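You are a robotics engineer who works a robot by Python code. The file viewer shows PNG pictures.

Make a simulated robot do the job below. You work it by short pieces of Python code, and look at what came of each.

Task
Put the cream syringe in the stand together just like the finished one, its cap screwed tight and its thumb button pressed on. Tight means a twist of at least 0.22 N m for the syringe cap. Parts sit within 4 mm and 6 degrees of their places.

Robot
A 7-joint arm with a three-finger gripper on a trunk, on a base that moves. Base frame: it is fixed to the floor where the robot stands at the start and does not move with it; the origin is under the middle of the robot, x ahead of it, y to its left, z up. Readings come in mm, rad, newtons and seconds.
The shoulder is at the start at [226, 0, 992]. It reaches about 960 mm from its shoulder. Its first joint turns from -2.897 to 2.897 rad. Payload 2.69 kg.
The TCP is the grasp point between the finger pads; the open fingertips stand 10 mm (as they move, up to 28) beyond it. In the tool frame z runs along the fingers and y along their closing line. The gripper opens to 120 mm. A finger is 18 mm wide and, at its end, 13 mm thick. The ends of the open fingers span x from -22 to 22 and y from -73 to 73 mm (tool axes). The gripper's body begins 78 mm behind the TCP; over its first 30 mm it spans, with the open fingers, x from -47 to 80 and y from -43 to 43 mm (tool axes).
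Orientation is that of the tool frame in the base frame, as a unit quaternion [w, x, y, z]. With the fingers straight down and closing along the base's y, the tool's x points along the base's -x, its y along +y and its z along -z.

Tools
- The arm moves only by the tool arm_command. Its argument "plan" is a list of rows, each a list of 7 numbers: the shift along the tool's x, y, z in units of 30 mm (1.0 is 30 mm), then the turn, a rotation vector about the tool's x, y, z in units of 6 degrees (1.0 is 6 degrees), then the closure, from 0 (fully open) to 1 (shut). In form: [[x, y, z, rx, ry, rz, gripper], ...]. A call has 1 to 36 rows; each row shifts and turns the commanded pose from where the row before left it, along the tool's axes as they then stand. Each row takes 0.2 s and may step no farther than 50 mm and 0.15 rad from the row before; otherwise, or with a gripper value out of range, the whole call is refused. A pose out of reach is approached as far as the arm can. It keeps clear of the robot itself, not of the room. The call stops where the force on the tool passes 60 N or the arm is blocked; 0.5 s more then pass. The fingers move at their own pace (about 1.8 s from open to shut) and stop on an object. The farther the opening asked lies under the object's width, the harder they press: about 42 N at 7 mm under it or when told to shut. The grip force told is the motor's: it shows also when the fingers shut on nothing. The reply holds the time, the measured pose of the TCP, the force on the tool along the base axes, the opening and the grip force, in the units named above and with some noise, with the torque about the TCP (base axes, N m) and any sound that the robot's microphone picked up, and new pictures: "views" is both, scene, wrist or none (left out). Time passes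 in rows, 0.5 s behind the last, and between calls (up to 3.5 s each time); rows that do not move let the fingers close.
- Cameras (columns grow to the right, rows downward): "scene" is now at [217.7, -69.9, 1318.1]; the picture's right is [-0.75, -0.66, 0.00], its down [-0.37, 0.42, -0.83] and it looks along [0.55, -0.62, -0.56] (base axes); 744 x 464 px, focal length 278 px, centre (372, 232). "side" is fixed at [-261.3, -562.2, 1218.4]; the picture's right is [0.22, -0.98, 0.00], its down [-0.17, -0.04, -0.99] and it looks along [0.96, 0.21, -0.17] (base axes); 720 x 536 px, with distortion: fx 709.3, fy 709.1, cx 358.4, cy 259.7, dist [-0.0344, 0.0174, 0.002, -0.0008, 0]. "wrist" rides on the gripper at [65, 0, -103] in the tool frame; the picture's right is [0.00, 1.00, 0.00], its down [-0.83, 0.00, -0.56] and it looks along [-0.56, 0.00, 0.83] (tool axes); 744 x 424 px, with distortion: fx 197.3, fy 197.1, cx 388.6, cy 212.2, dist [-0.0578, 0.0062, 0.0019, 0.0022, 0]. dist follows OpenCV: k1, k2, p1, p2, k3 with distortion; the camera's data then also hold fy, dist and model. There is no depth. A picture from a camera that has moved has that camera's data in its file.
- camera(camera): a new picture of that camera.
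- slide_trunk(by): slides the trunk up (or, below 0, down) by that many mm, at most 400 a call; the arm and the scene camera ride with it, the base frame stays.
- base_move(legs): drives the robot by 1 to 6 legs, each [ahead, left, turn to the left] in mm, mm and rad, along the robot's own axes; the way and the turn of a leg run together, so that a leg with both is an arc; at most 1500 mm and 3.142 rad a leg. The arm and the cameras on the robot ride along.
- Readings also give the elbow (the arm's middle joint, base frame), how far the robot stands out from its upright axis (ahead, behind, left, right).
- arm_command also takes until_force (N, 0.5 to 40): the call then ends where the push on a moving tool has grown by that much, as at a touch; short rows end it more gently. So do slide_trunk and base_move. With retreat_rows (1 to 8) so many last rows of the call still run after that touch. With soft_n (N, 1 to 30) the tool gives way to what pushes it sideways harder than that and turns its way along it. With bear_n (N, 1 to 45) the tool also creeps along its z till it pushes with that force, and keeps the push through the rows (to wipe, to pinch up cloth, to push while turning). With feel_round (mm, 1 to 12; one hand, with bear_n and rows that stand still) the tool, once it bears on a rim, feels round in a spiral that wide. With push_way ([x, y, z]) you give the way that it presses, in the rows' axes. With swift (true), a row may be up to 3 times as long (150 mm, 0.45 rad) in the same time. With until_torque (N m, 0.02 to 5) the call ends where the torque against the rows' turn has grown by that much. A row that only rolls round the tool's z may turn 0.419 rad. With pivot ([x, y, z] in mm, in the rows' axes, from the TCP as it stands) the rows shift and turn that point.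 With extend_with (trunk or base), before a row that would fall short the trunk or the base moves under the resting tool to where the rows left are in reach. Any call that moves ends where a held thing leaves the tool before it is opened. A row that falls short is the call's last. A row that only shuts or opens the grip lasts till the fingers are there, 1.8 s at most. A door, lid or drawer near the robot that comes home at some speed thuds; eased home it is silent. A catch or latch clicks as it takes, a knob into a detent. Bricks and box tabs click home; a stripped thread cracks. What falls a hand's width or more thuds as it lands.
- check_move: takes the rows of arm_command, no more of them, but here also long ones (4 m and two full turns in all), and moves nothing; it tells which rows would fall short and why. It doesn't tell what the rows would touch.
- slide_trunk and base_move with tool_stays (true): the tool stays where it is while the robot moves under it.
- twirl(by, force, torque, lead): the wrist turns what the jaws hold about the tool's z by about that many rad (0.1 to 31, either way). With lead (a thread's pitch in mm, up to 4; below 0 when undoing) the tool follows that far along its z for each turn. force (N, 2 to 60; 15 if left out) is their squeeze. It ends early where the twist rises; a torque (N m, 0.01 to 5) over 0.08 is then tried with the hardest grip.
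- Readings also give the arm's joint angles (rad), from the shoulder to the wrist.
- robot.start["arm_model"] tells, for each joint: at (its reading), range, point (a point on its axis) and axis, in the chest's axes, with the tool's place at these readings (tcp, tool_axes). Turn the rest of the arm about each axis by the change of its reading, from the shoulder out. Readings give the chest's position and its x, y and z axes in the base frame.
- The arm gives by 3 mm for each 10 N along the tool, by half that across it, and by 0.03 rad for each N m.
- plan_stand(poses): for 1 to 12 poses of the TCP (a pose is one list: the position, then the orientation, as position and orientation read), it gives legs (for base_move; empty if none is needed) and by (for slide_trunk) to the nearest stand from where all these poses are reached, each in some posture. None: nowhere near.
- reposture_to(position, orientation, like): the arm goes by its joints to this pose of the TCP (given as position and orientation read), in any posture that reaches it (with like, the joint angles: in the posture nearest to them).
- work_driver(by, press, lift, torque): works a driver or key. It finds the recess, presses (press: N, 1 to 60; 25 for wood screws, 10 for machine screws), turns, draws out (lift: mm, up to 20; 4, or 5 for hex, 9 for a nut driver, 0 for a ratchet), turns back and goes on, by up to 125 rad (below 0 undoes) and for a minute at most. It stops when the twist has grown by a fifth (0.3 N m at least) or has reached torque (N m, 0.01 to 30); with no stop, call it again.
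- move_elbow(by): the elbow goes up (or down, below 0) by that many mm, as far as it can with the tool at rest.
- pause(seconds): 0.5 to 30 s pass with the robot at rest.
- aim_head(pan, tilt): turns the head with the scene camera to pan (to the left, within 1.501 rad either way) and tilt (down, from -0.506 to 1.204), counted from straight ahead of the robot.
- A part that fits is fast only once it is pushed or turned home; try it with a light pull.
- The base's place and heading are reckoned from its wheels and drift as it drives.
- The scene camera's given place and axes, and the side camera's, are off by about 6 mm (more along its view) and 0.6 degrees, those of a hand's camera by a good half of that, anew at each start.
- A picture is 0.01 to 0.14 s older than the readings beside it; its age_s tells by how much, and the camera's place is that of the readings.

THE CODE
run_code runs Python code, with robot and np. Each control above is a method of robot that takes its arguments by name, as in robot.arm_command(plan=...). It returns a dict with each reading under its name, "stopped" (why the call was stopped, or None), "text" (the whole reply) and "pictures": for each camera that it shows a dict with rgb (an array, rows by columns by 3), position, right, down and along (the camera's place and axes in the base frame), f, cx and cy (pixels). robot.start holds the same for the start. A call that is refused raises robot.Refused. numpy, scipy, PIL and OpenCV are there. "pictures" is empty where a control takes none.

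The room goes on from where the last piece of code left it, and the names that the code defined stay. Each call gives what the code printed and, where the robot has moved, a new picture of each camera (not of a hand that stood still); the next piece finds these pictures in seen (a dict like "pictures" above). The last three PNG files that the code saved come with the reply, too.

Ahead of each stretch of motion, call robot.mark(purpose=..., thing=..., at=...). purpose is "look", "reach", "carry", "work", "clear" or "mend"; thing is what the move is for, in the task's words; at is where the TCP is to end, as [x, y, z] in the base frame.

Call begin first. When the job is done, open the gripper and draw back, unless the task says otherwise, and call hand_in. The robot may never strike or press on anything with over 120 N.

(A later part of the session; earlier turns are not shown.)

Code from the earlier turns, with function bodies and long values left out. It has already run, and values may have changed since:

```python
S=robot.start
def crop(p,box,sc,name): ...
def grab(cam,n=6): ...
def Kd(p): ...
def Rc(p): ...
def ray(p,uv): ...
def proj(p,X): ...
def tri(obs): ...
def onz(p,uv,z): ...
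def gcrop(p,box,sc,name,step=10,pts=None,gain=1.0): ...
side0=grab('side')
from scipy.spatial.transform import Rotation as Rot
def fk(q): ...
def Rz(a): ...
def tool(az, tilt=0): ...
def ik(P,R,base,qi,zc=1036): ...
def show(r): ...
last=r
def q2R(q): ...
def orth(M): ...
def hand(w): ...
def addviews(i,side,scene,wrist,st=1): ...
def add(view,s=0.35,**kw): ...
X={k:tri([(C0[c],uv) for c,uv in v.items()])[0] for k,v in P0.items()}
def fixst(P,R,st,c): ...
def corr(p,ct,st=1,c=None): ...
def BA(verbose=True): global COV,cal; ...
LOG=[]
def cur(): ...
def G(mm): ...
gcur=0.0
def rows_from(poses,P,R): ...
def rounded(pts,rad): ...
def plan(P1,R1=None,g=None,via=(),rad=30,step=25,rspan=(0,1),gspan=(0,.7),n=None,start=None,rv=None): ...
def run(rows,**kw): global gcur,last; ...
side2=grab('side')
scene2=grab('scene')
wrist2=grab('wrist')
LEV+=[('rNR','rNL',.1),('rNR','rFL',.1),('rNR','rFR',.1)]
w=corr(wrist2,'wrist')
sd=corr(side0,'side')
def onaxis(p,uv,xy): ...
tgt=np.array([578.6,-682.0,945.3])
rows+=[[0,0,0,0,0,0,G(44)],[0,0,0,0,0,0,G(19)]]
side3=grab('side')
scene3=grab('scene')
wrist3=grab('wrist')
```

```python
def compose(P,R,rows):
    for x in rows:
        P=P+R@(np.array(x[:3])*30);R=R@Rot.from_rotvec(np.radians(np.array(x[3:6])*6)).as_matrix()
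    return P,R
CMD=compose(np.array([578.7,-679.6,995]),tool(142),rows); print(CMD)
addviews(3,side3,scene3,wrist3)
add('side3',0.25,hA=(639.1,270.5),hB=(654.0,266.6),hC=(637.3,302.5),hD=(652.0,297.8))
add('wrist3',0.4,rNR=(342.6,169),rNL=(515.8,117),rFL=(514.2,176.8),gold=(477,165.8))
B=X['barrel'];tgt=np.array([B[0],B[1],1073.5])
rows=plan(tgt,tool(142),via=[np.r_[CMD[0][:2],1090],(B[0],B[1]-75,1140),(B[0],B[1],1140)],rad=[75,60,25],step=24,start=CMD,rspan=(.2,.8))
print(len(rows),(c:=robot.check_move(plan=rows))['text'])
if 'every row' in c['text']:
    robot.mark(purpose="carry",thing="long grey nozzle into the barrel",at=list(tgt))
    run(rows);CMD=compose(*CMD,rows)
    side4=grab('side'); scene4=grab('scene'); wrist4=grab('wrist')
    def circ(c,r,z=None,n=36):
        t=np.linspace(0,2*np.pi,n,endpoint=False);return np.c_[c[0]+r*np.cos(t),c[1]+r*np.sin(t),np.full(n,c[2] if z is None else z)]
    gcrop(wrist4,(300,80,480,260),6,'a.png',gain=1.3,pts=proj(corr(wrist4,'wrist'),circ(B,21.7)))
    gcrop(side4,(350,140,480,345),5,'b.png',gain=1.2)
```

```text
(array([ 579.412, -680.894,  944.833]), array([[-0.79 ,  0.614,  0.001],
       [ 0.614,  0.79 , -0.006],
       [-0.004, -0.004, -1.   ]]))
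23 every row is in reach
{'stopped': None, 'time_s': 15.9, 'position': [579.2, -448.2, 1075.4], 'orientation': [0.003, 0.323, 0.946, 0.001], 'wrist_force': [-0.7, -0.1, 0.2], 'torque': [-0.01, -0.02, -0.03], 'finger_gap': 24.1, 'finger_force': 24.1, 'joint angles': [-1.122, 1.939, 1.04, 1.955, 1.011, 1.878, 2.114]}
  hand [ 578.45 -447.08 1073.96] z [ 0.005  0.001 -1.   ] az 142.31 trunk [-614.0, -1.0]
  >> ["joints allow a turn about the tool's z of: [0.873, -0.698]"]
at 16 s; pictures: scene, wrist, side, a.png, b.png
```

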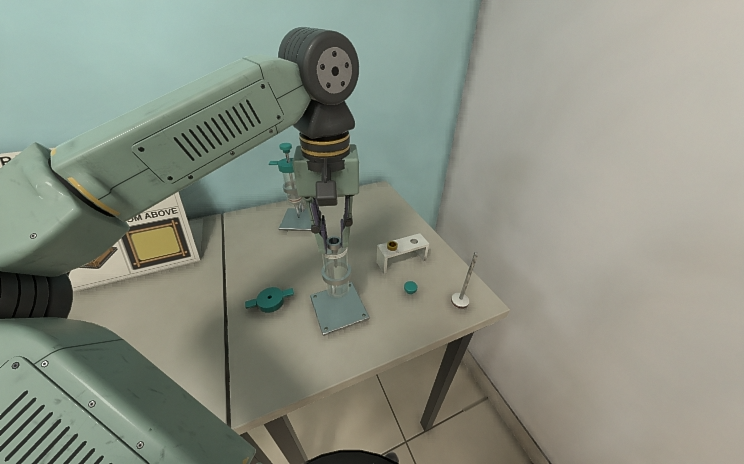

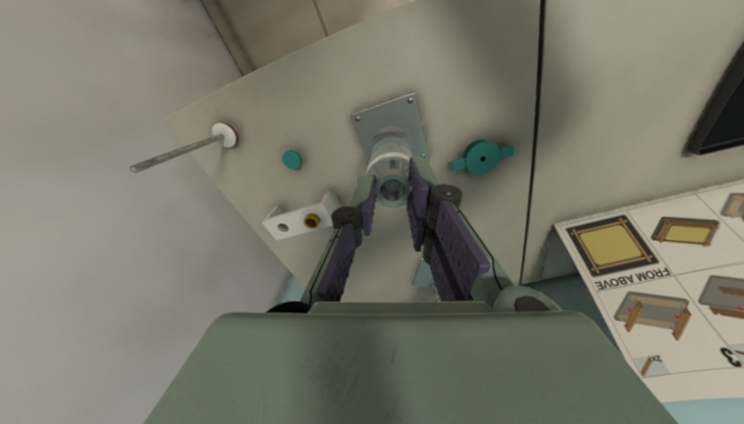

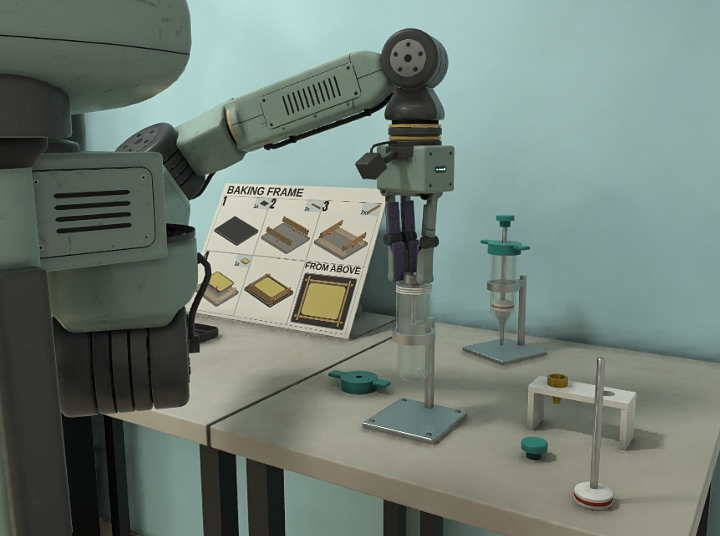

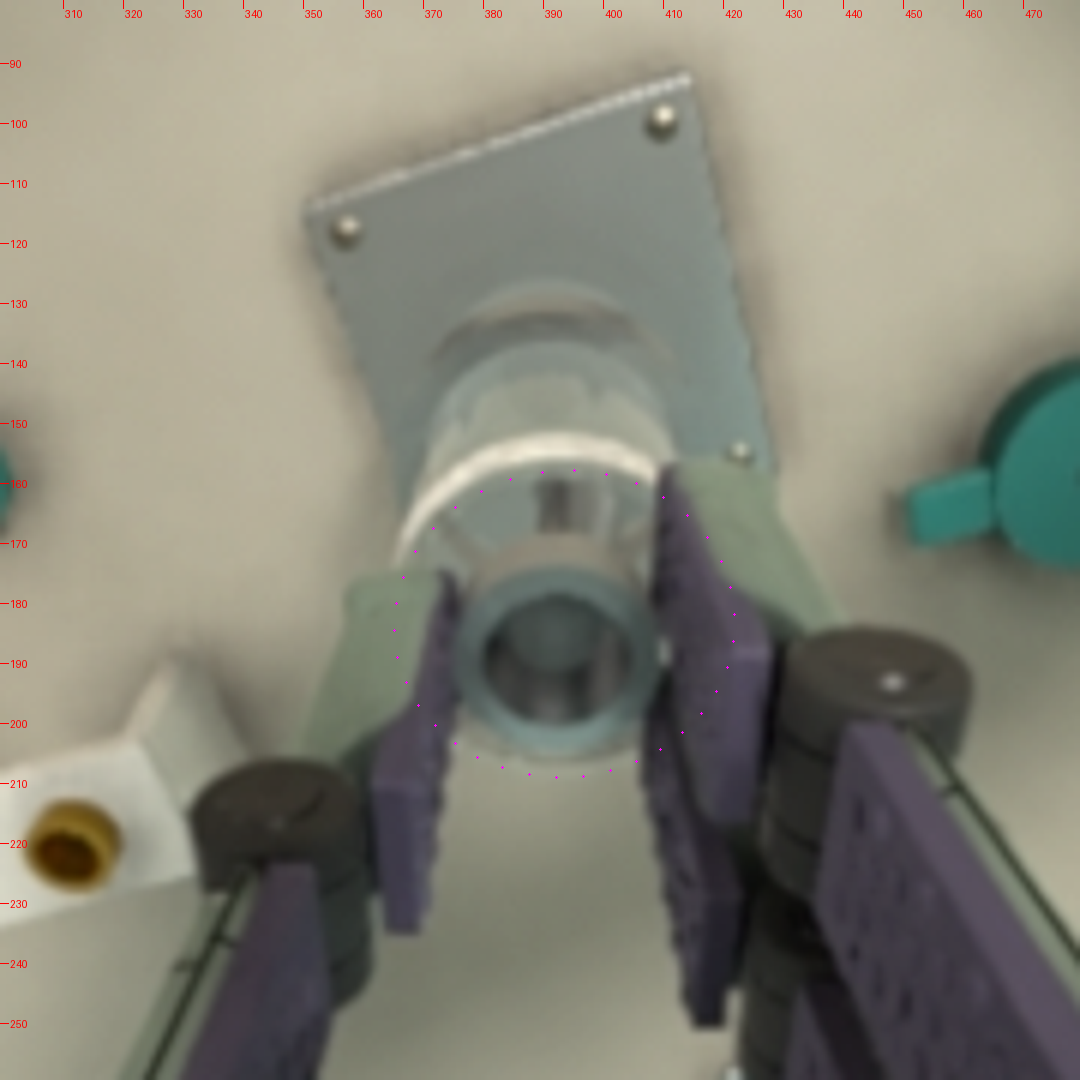

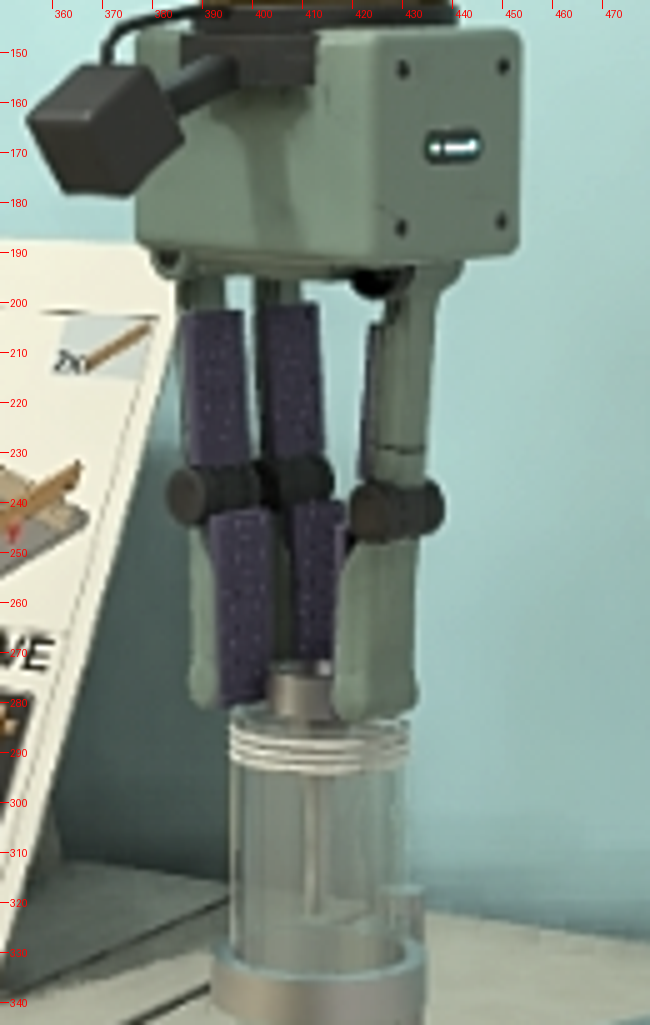

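```python
w=corr(wrist4,'wrist')
gcrop(wrist4,(120,110,340,245),5,'a.png',gain=1.2,pts=proj(w,[X[k] for k in ['button','rodtop','rodbot','gold','rNR','rFR']]))
gcrop(wrist4,(440,125,530,190),10,'b.png',gain=1.3,pts=proj(w,[X['caphole']]))
gcrop(scene4,(235,200,375,340),7,'c.png',gain=1.2,pts=proj(corr(scene4,'scene'),np.r_[circ(B,21.7),[X['caphole']]]))
```

```text
at 16 s; pictures: a.png, b.png, c.png
```

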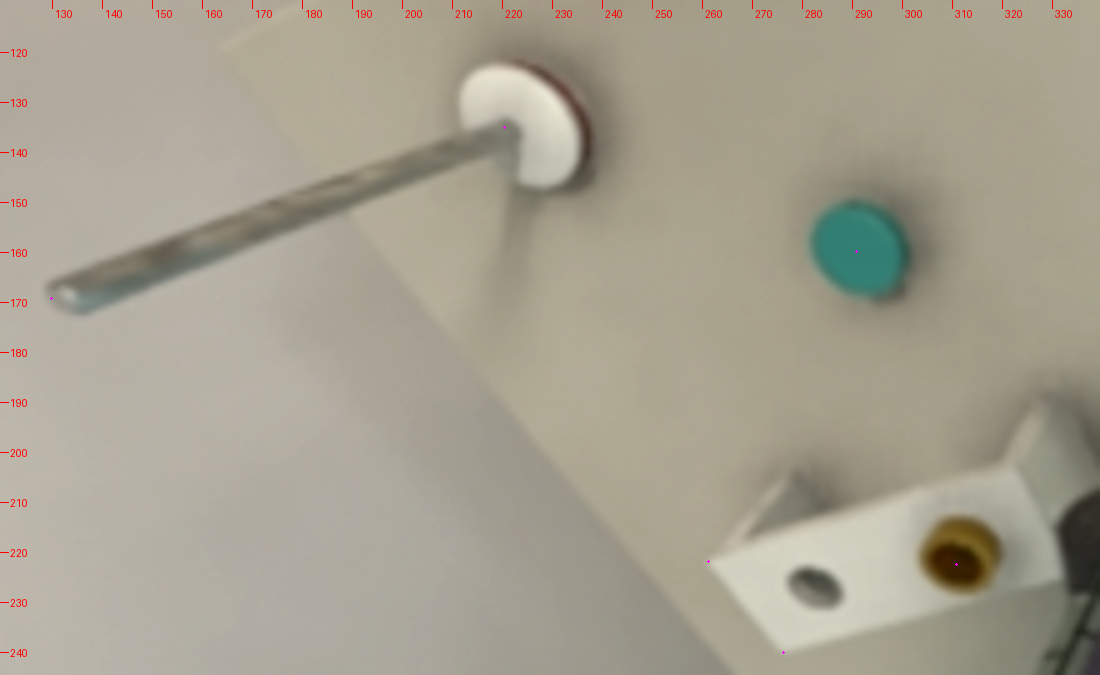

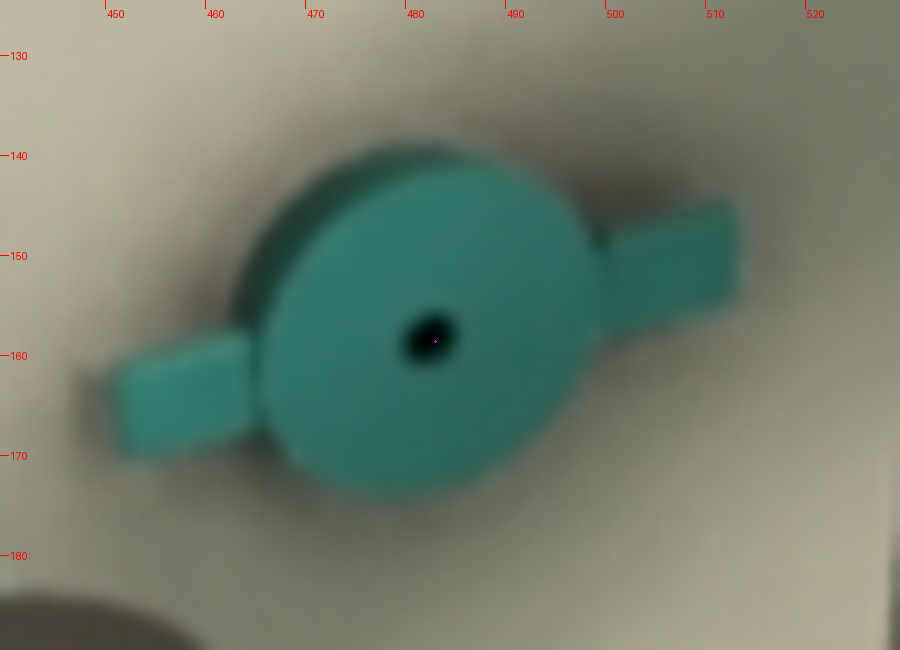

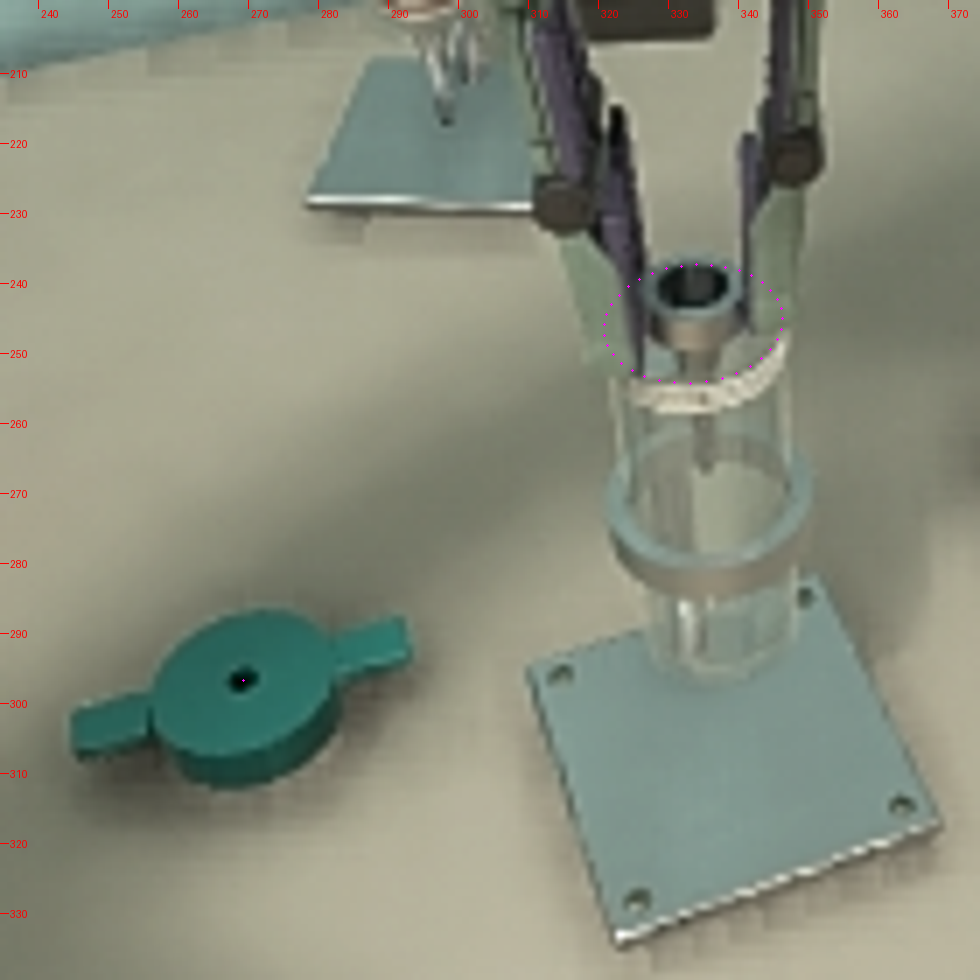

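```python
addviews(4,side4,scene4,wrist4)
add('side4',0.25,hA=(430.2,153.3),hB=(450.2,152.6),hC=(429.9,185.1),hD=(449.9,183.7))
add('wrist4',0.35,caphole=(482.5,158.3),button=(290.9,159.3),rodbot=(221,135.3),gold=(310.7,222.4),rNR=(261.2,221.8),rFR=(276.2,240),sNR=(357,117.8),sNL=(409.7,99.6),sFL=(422.8,155))
add('wrist4',0.7,rodtop=(132.5,168.8))
add('scene4',0.3,caphole=(269.2,296.7))
add('scene4',0.3,hn=(333.3,240.6));add('wrist4',0.3,hn=(392.2,189.6));add('side4',0.4,hn=(412.6,273))
X['hn']=np.array([0,0,20.])
BA()
print('tip',tri([(corr(side4,'side'),(412.2,322)),(corr(scene4,'scene'),(335.5,266.3))]),'collar',hand(wrist4)[0]+hand(wrist4)[1]@X['hn'])
w=corr(wrist4,'wrist');a,b=onz(w,(450.7,166),875),onz(w,(513.5,149.3),875);print(a,b,np.linalg.norm(a-b),np.degrees(np.arctan2(*(b-a)[1::-1])))
w=corr(scene4,'scene');a,b=onz(w,(293,290.3),875),onz(w,(244.5,304.2),875);print(a,b,np.linalg.norm(a-b),np.degrees(np.arctan2(*(b-a)[1::-1])))
```

```text
caphole [ 699.  -353.1  875.9] [1.  0.6 1. ]
sFL [ 641.2 -427.7  867.1] [0.7 0.6 0.8]
sFR [ 612.8 -502.8  867.1] [0.7 0.6 0.8]
sNL [ 561.5 -397.9  867.1] [0.7 0.6 0.8]
sNR [ 533.3 -472.6  867.1] [0.6 0.6 0.8]
barrel [ 579.9 -447.4 1042.6] [0.9 0.6 0.9]
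ring [ 580.  -447.4  982.1] [0.9 0.6 0.9]
button [ 512.1 -595.6  875.3] [0.6 0.6 0.8]
rodtop [ 417.2 -650.2 1006.9] [0.7 0.6 0.9]
rodbot [ 417.  -650.4  873.7] [0.7 0.6 0.8]
grey [ 578.6 -682.   925.9] [0.7 0.6 0.8]
gold [ 599.5 -625.7  926. ] [0.7 0.6 0.8]
fbutton [ 906.1 -557.2 1093.9] [1.6 0.8 1. ]
fcap [ 906.  -556.9 1049. ] [1.5 0.7 0.9]
ftip [ 906.1 -557.2  874.2] [1.5 0.7 1.1]
hA [  16.6  -42.2 -127.5] [1.  0.8 0.7]
hB [ -17.4  -42.4 -127.6] [1.1 0.9 0.7]
hC [ 16.2 -42.1 -91.5] [1.  0.8 0.7]
hD [-17.9 -42.1 -91.5] [1.1 0.9 0.7]
rNR [ 548.2 -702.3  915.6] [0.6 0.6 0.8]
rNL [ 590.  -590.1  915.6] [0.6 0.6 0.8]
rFL [ 630.9 -605.2  915.6] [0.7 0.6 0.8]
rFR [ 588.9 -717.4  915.6] [0.7 0.6 0.8]
hg1 [21.  24.9 27.6] [0.7 0.7 1. ]
hg2 [ 4.5 24.5 26.8] [0.8 0.7 1. ]
hg4 [-22.4  24.6  27.2] [1.  0.7 1.1]
hg5 [  8.3 -25.3  28. ] [0.7 0.7 1. ]
hn [ 1.1 -0.2 18.9] [0.6 0.6 0.9]
cal [-5.641  2.556 -5.274  0.005  0.003  0.006] [ 0.05   0.69  -6.866 -0.001  0.017 -0.008] [-1.367 -1.379 -1.374 -0.008 -0.001  0.01 ] [ 1.961  1.605 -0.016  0.094 -0.144 -0.086] rms 0.7461169827911188
  off ('side0', 'rodtop', (600.5, 357.8), 0.4) [-0.099  0.909]
  off ('scene1', 'rodtop', (475.2, 253.8), 0.35) [ 0.282 -1.098]
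  off ('side3', 'hA', (639.1, 270.5), 0.25) [-0.035 -0.551]
  off ('side3', 'hC', (637.3, 302.5), 0.25) [ 0.08  -0.871]
  off ('side3', 'hD', (652.0, 297.8), 0.25) [ 0.117 -0.83 ]
  off ('wrist4', 'sFL', (422.8, 155), 0.35) [0.069 1.048]
tip (array([ 579. , -446.6,  992.8]), [0.2, 0.2]) collar [ 577.551 -446.525 1055.09 ]
[ 679.824 -400.237  875.   ] [ 715.573 -307.302  875.   ] 99.5736254586862 68.95987692917241
[ 680.29  -399.304  875.   ] [ 717.343 -306.887  875.   ] 99.5683842700818 68.15216657274198
at 16 s; pictures: none, as the robot has not moved
```

```python
robot.mark(purpose="clear",thing="long grey nozzle in the barrel",at=list(CMD[0]))
run([[0,0,0,0,0,0,G(44)]])
side5=grab('side'); scene5=grab('scene'); wrist5=grab('wrist')
B=X['barrel']
gcrop(wrist5,(330,100,460,230),8,'a.png',gain=1.3,pts=proj(corr(wrist5,'wrist'),circ(B,21.7)))
gcrop(side5,(350,260,560,450),5,'b.png',gain=1.2)
```

```text
{'stopped': None, 'time_s': 16.7, 'position': [579.2, -448.2, 1075.3], 'orientation': [0.003, 0.323, 0.946, 0.001], 'wrist_force': [-0.3, -0.2, -0.2], 'torque': [0.02, -0.02, -0.02], 'finger_gap': 44.6, 'finger_force': 0.0, 'joint angles': [-1.122, 1.939, 1.04, 1.955, 1.011, 1.878, 2.114]}
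  hand [ 578.45 -447.08 1073.86] z [ 0.005  0.001 -1.   ] az 142.31 trunk [-614.0, -1.0]
  >> ['mean force: [-0.15, 0.16, -0.01]', "joints allow a turn about the tool's z of: [0.873, -0.698]"]
at 17 s; pictures: scene, wrist, side, a.png, b.png
```

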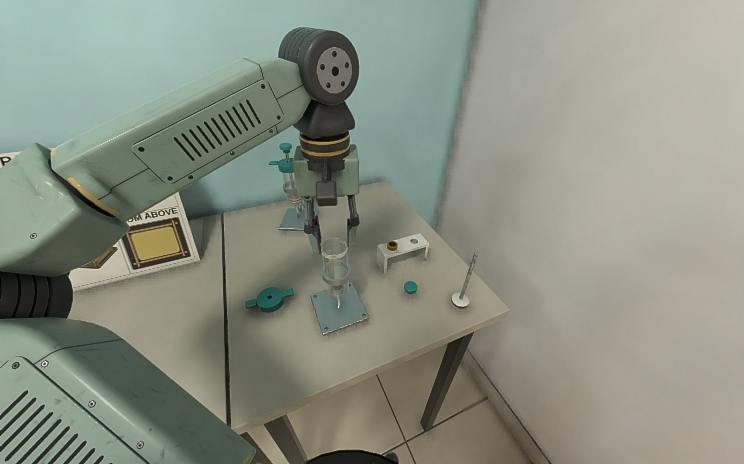

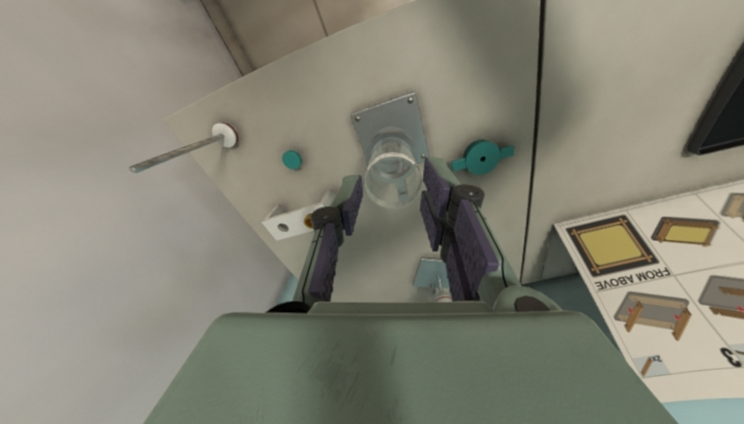

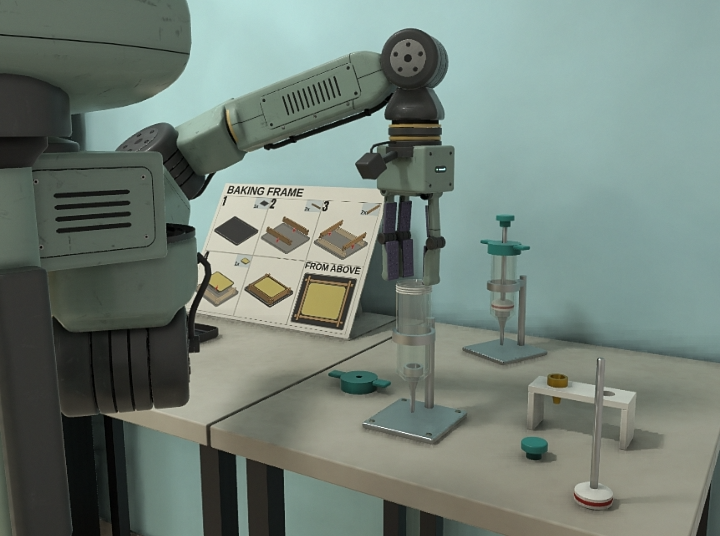

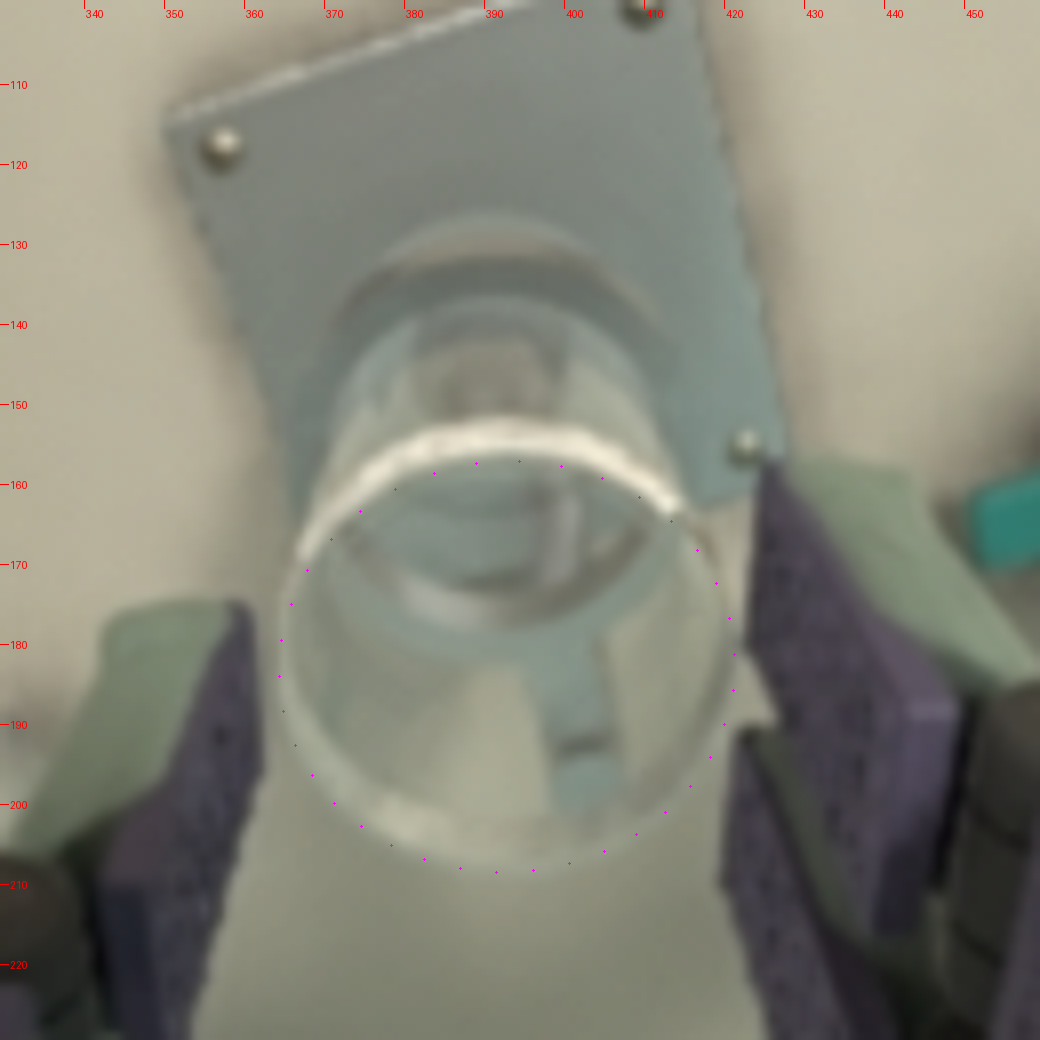

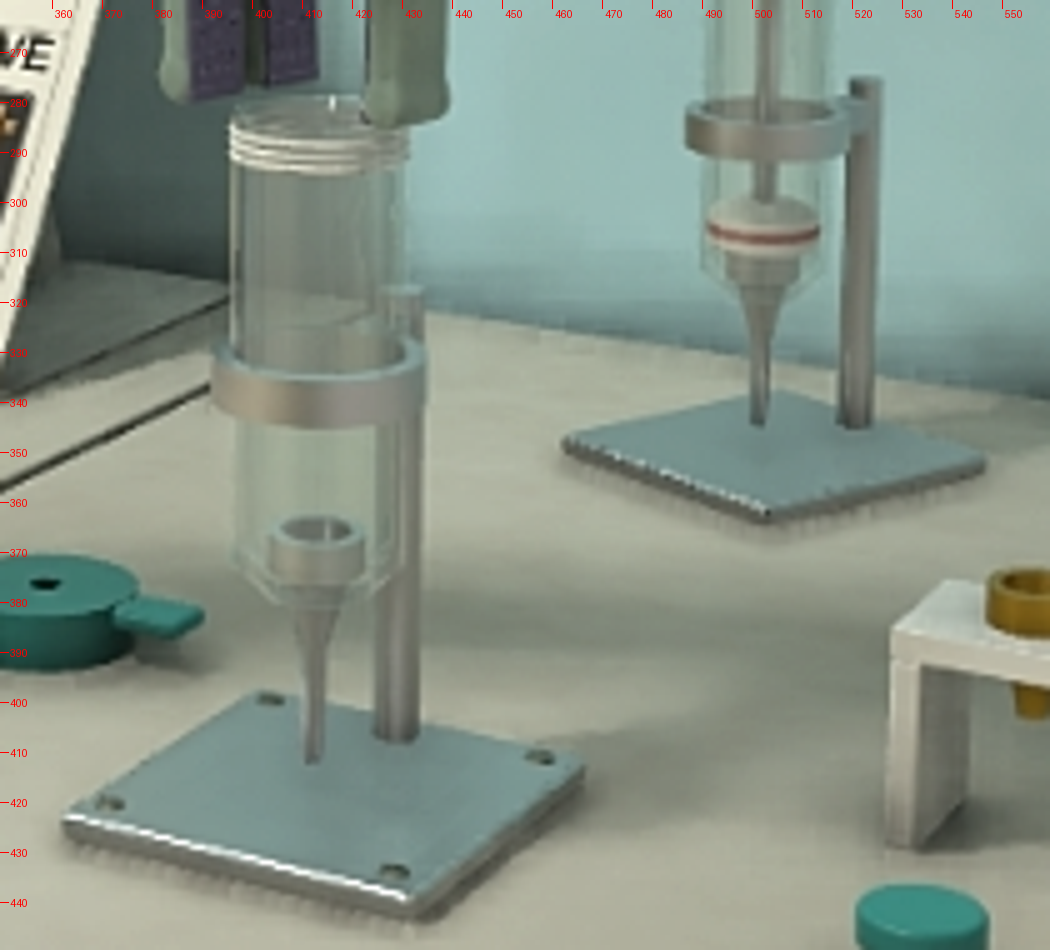

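```python
sd=corr(side5,'side');print('nozzle top/tip',onaxis(sd,(412.8,365.5),B),onaxis(sd,(412.2,411.8),B))
Rr=tool(138,35);grip=np.r_[X['rodtop'][:2],1008-14];tgt=grip-Rr@np.array([0,0,12.])
rows=plan(tgt,Rr,G(36),via=[CMD[0]+[-5,-5,22],tgt+[0,0,65]],rad=[20,45],step=28,start=CMD,rspan=(.08,.85))
print(len(rows),(c:=robot.check_move(plan=rows))['text'])
up=np.r_[B[:2],994+(1042.6+12-858)]-Rr@np.array([0,0,12.])
print(robot.check_move(plan=rows_from([(tgt,Rr,1),(np.r_[tgt[:2],1150],Rr,1),(up,Rr,1),(up-[0,0,120],Rr,1)],*CMD))['text'])
if 'every row' in c['text']:
    robot.mark(purpose="reach",thing="plunger rod",at=list(tgt))
    run(rows);CMD=compose(*CMD,rows);print(CMD[0])
    side6=grab('side'); scene6=grab('scene'); wrist6=grab('wrist')
    ax=np.array([np.r_[X['rodtop'][:2],z] for z in np.linspace(874,1008,8)])
    gcrop(wrist6,(300,20,480,260),4.5,'a.png',gain=1.3,pts=proj(corr(wrist6,'wrist'),ax))
    gcrop(side6,(480,220,680,420),5,'b.png',gain=1.2)
```

```text
nozzle top/tip (0.09, 936.04) (-0.18, 874.56)
15 every row is in reach
every row is in reach
{'stopped': None, 'time_s': 20.3, 'position': [410.2, -647.2, 1005.4], 'orientation': [0.28, 0.343, 0.89, -0.108], 'wrist_force': [-0.3, 0.0, -0.8], 'torque': [0.01, -0.03, -0.01], 'finger_gap': 35.3, 'finger_force': 0.1, 'joint angles': [-0.445, 1.955, 1.23, 2.269, 1.658, 1.709, 1.365]}
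  hand [ 412.1  -646.92 1003.97] z [ 0.426 -0.381 -0.821] az 137.67 trunk [-614.0, -1.0]
  >> ["joints allow a turn about the tool's z of: [1.571, -4.363]"]
[ 412.052 -645.594 1003.83 ]
at 20 s; pictures: scene, wrist, side, a.png, b.png
```

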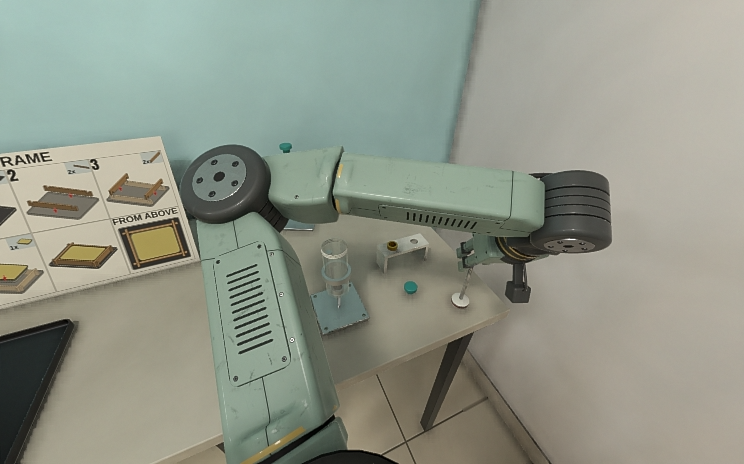

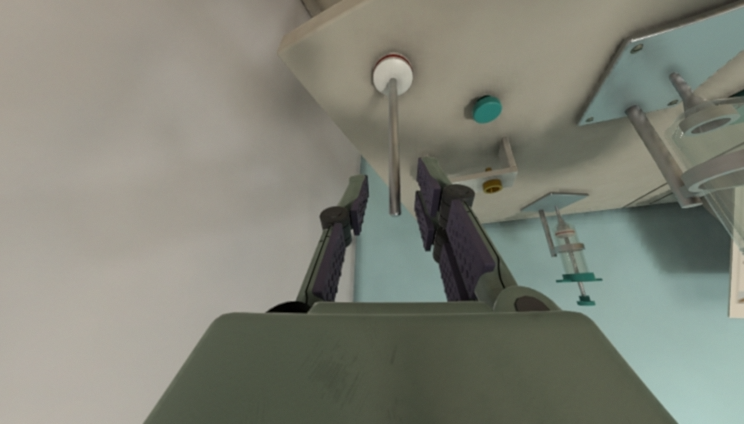

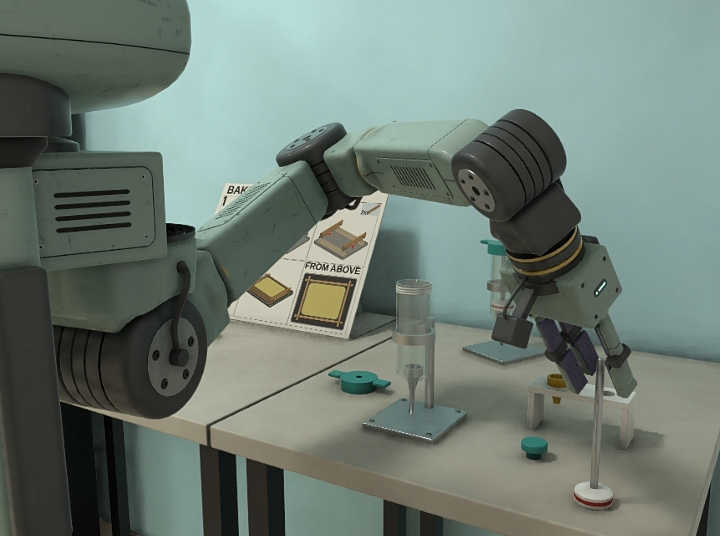

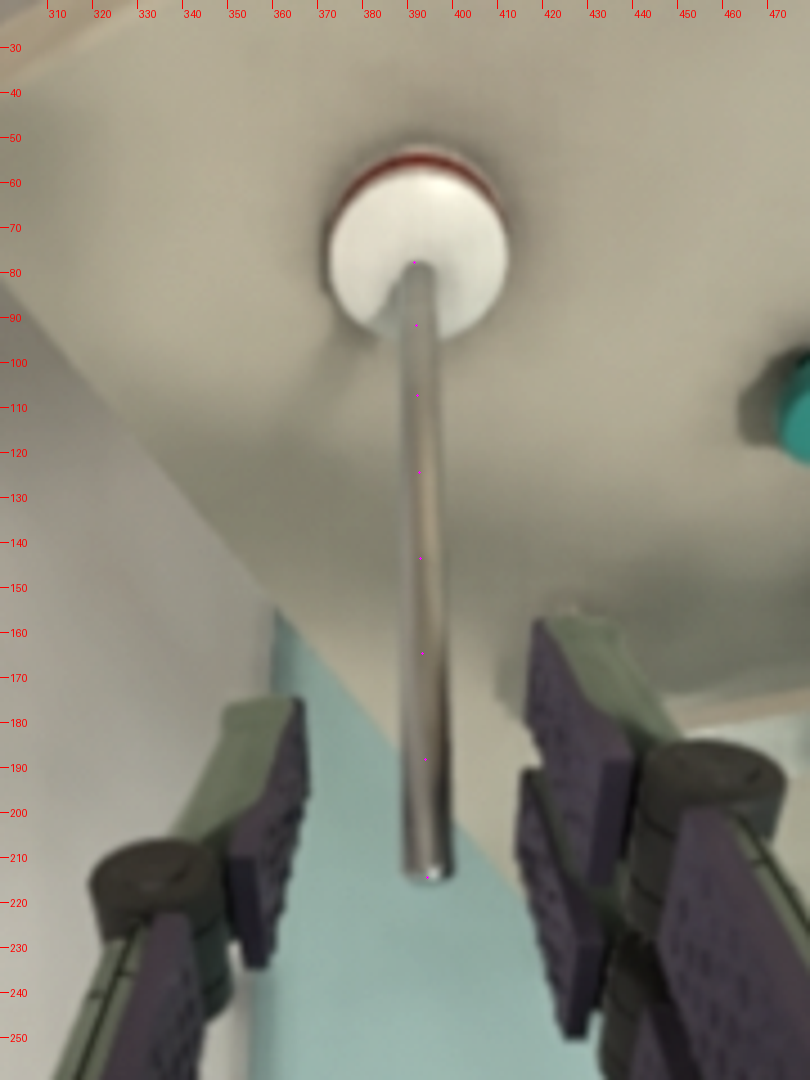

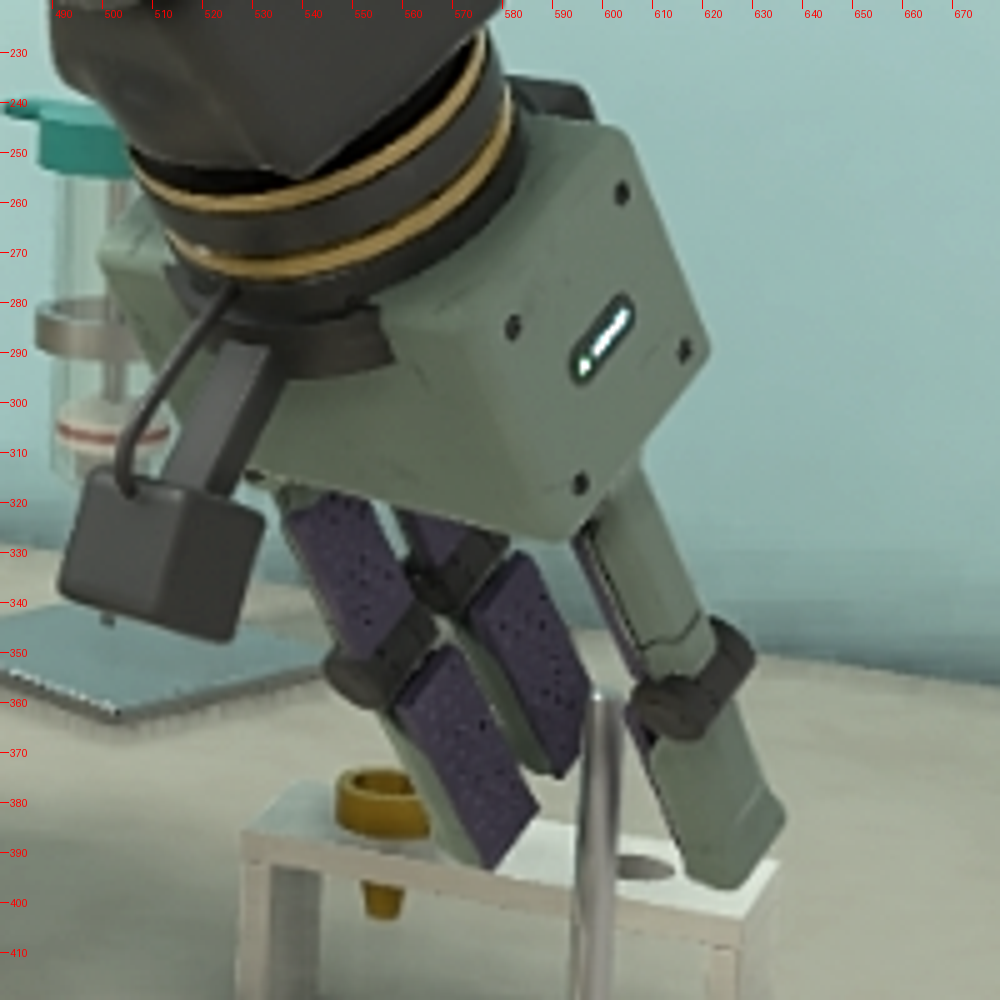

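```python
addviews(6,side6,scene6,wrist6)
add('side6',0.25,hA=(582.2,285),hB=(603.9,258.1),hC=(595.7,316.2),hD=(616.4,289.7))
add('wrist6',0.5,rodbot=(392.5,80.6),rodtop=(394.6,213.2))
run([[0,0,0,0,0,0,1.0]])
side7=grab('side'); scene7=grab('scene'); wrist7=grab('wrist')
gcrop(wrist7,(300,20,480,260),4.5,'a.png',gain=1.3,pts=proj(corr(wrist7,'wrist'),ax))
gcrop(side7,(520,300,680,530),4.5,'b.png',gain=1.2)
```

```text
{'stopped': None, 'time_s': 21.4, 'position': [410.3, -647.2, 1005.2], 'orientation': [0.28, 0.343, 0.89, -0.108], 'wrist_force': [0.6, 0.5, 0.1], 'torque': [-0.01, 0.0, 0.0], 'finger_gap': 7.9, 'finger_force': 42.0, 'joint angles': [-0.445, 1.955, 1.23, 2.269, 1.658, 1.709, 1.365]}
  hand [ 412.09 -647.02 1003.75] z [ 0.425 -0.381 -0.821] az 137.66 trunk [-614.0, -1.0]
  >> ['mean force: [0.02, 0.07, -0.03]', "joints allow a turn about the tool's z of: [1.571, -4.363]"]
at 21 s; pictures: scene, wrist, side, a.png, b.png
```

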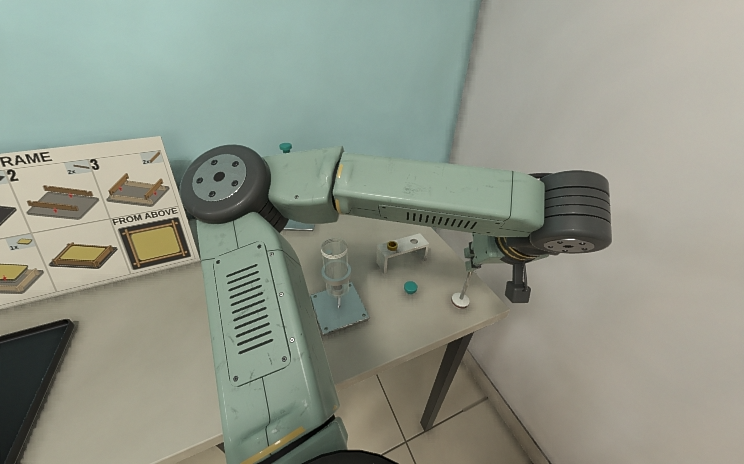

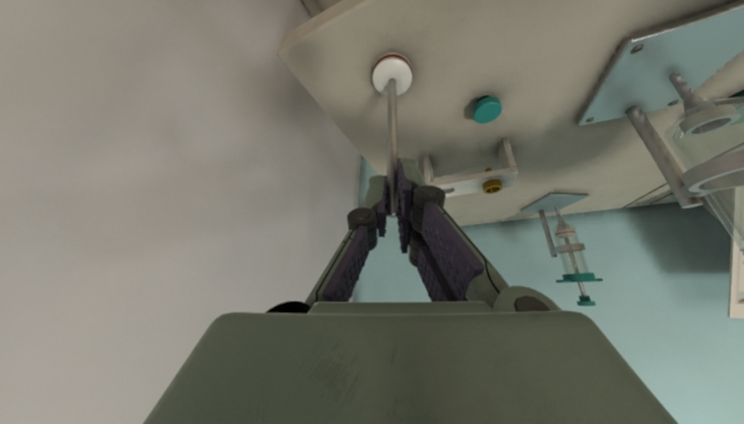

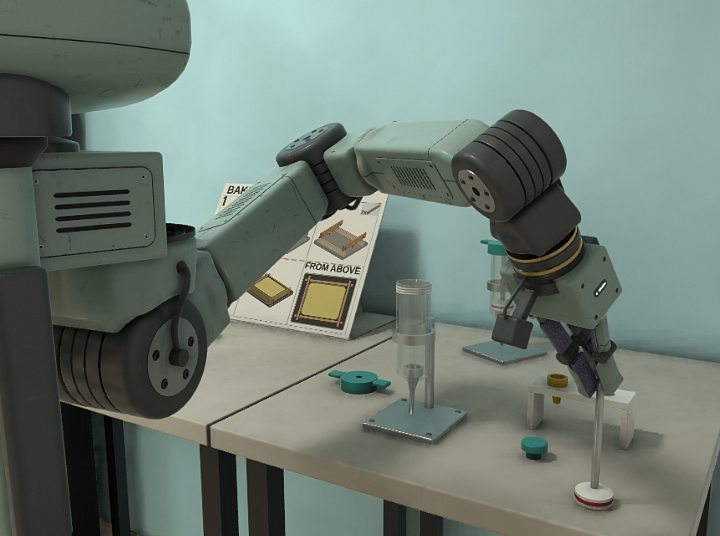

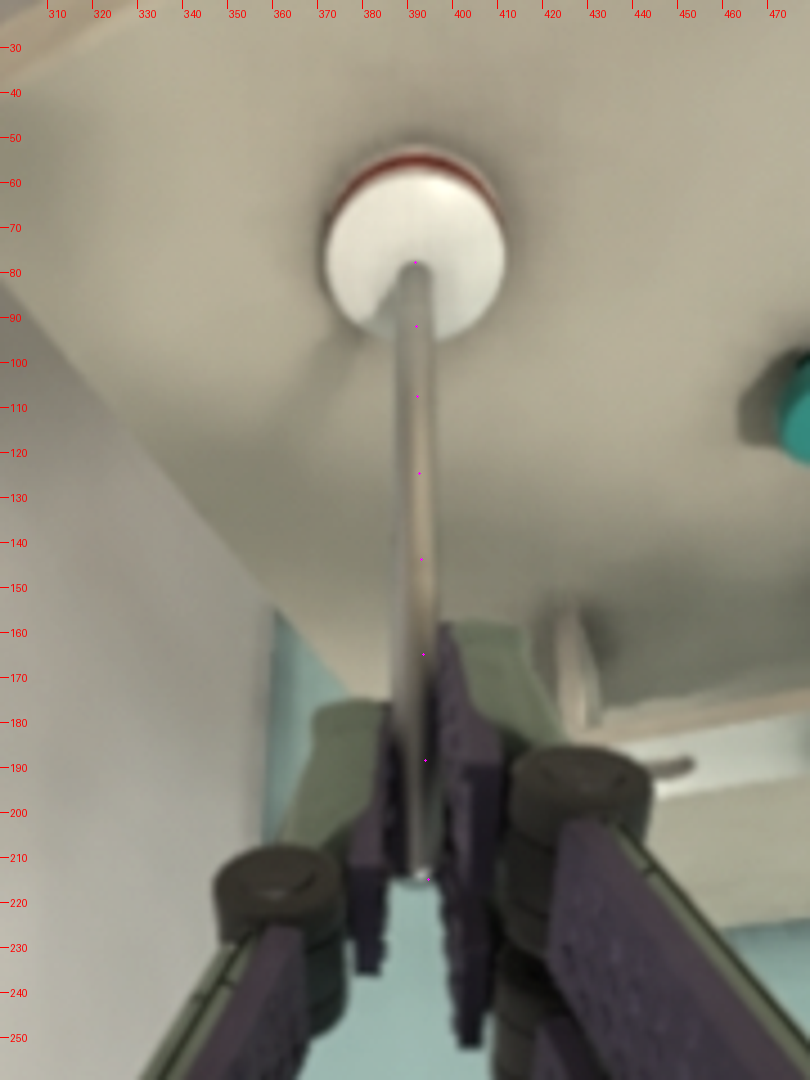

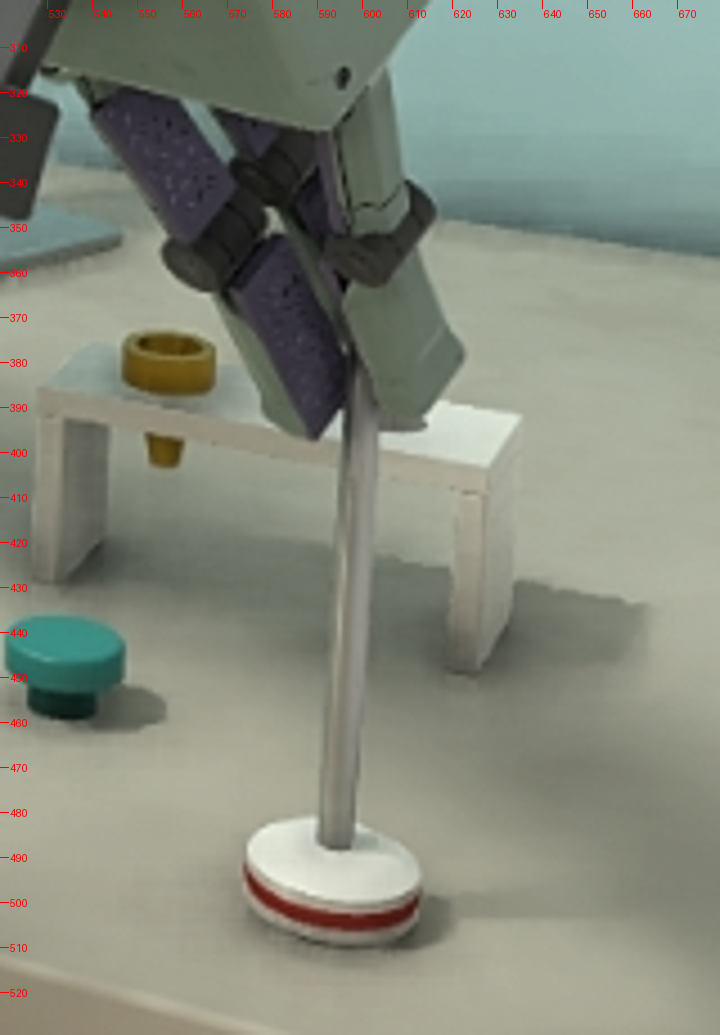

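```python
add('wrist4',0.3,barrel=tuple(proj(corr(wrist5,'wrist'),B)[0]+[0,-0.1]))
BA(False);B=X['barrel'];print(B,X['rodtop'],X['rodbot'])
P7,R7=hand(wrist7)
pist_h=R7.T@(np.r_[X['rodbot'][:2],858]-P7)+[0,-0.7,0];print('piston in hand',pist_h)
Rr2=tool(138,34.8)
tgt=np.r_[B[:2],B[2]+8]-Rr2@pist_h
rows=plan(tgt,Rr2,via=[CMD[0]+[0,0,150],tgt+[-45,-55,22],tgt+[0,0,22]],rad=[110,50,18],step=28,start=CMD)
print(len(rows),(c:=robot.check_move(plan=rows))['text'])
if 'every row' in c['text']:
    robot.mark(purpose="carry",thing="plunger to the barrel",at=list(tgt))
    run(rows);CMD=compose(*CMD,rows);print(CMD[0])
    side8=grab('side'); scene8=grab('scene'); wrist8=grab('wrist')
    P,R=hand(wrist8);pp=P+R@pist_h;print('piston',pp)
    gcrop(wrist8,(350,20,435,125),10,'a.png',gain=1.2,pts=proj(corr(wrist8,'wrist'),circ(B,21.7)))
    gcrop(side8,(375,230,455,310),12,'b.png',gain=1.2)
    gcrop(scene8,(300,200,370,290),11,'c.png',gain=1.2)
```

```text
cal [-4.938 -0.793 -5.881  0.004  0.003  0.006] [ 0.296 -1.422 -8.588 -0.     0.016 -0.008] [-1.317  0.539 -3.738 -0.008 -0.001  0.01 ] [ 1.154  1.032 -0.014 -0.168  0.008 -2.974] rms 0.8051122452751213
  off ('side0', 'rodtop', (600.5, 357.8), 0.4) [-0.275  1.586]
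  off ('scene1', 'rodtop', (475.2, 253.8), 0.35) [ 0.215 -0.935]
  off ('side3', 'hA', (639.1, 270.5), 0.25) [-0.111 -0.609]
  off ('side3', 'hB', (654.0, 266.6), 0.25) [-0.107 -0.537]
  off ('side3', 'hC', (637.3, 302.5), 0.25) [ 0.049 -0.881]
  off ('side3', 'hD', (652.0, 297.8), 0.25) [ 0.124 -0.795]
  off ('wrist4', 'sFL', (422.8, 155), 0.35) [0.139 1.013]
[ 580.158 -447.407 1045.635] [ 417.652 -650.454 1009.283] [ 417.622 -650.634  876.754]
piston in hand [ 77.869  -0.266 123.384]
20 every row is in reach
{'stopped': None, 'time_s': 25.7, 'position': [573.3, -443.3, 1200.7], 'orientation': [0.281, 0.339, 0.891, -0.108], 'wrist_force': [-0.9, -0.5, -0.4], 'torque': [0.0, -0.01, 0.02], 'finger_gap': 7.9, 'finger_force': 42.6, 'joint angles': [-1.25, 1.941, 0.616, 2.079, 1.248, 1.794, 2.149]}
  hand [ 574.63 -443.31 1200.12] z [ 0.425 -0.381 -0.821] az 138.21 trunk [-614.0, -1.0]
  >> ["joints allow a turn about the tool's z of: [0.873, -0.698]"]
[ 575.525 -442.877 1199.393]
piston [ 579.267 -447.856 1054.36 ]
at 26 s; pictures: scene, wrist, side, a.png, b.png, c.png
```

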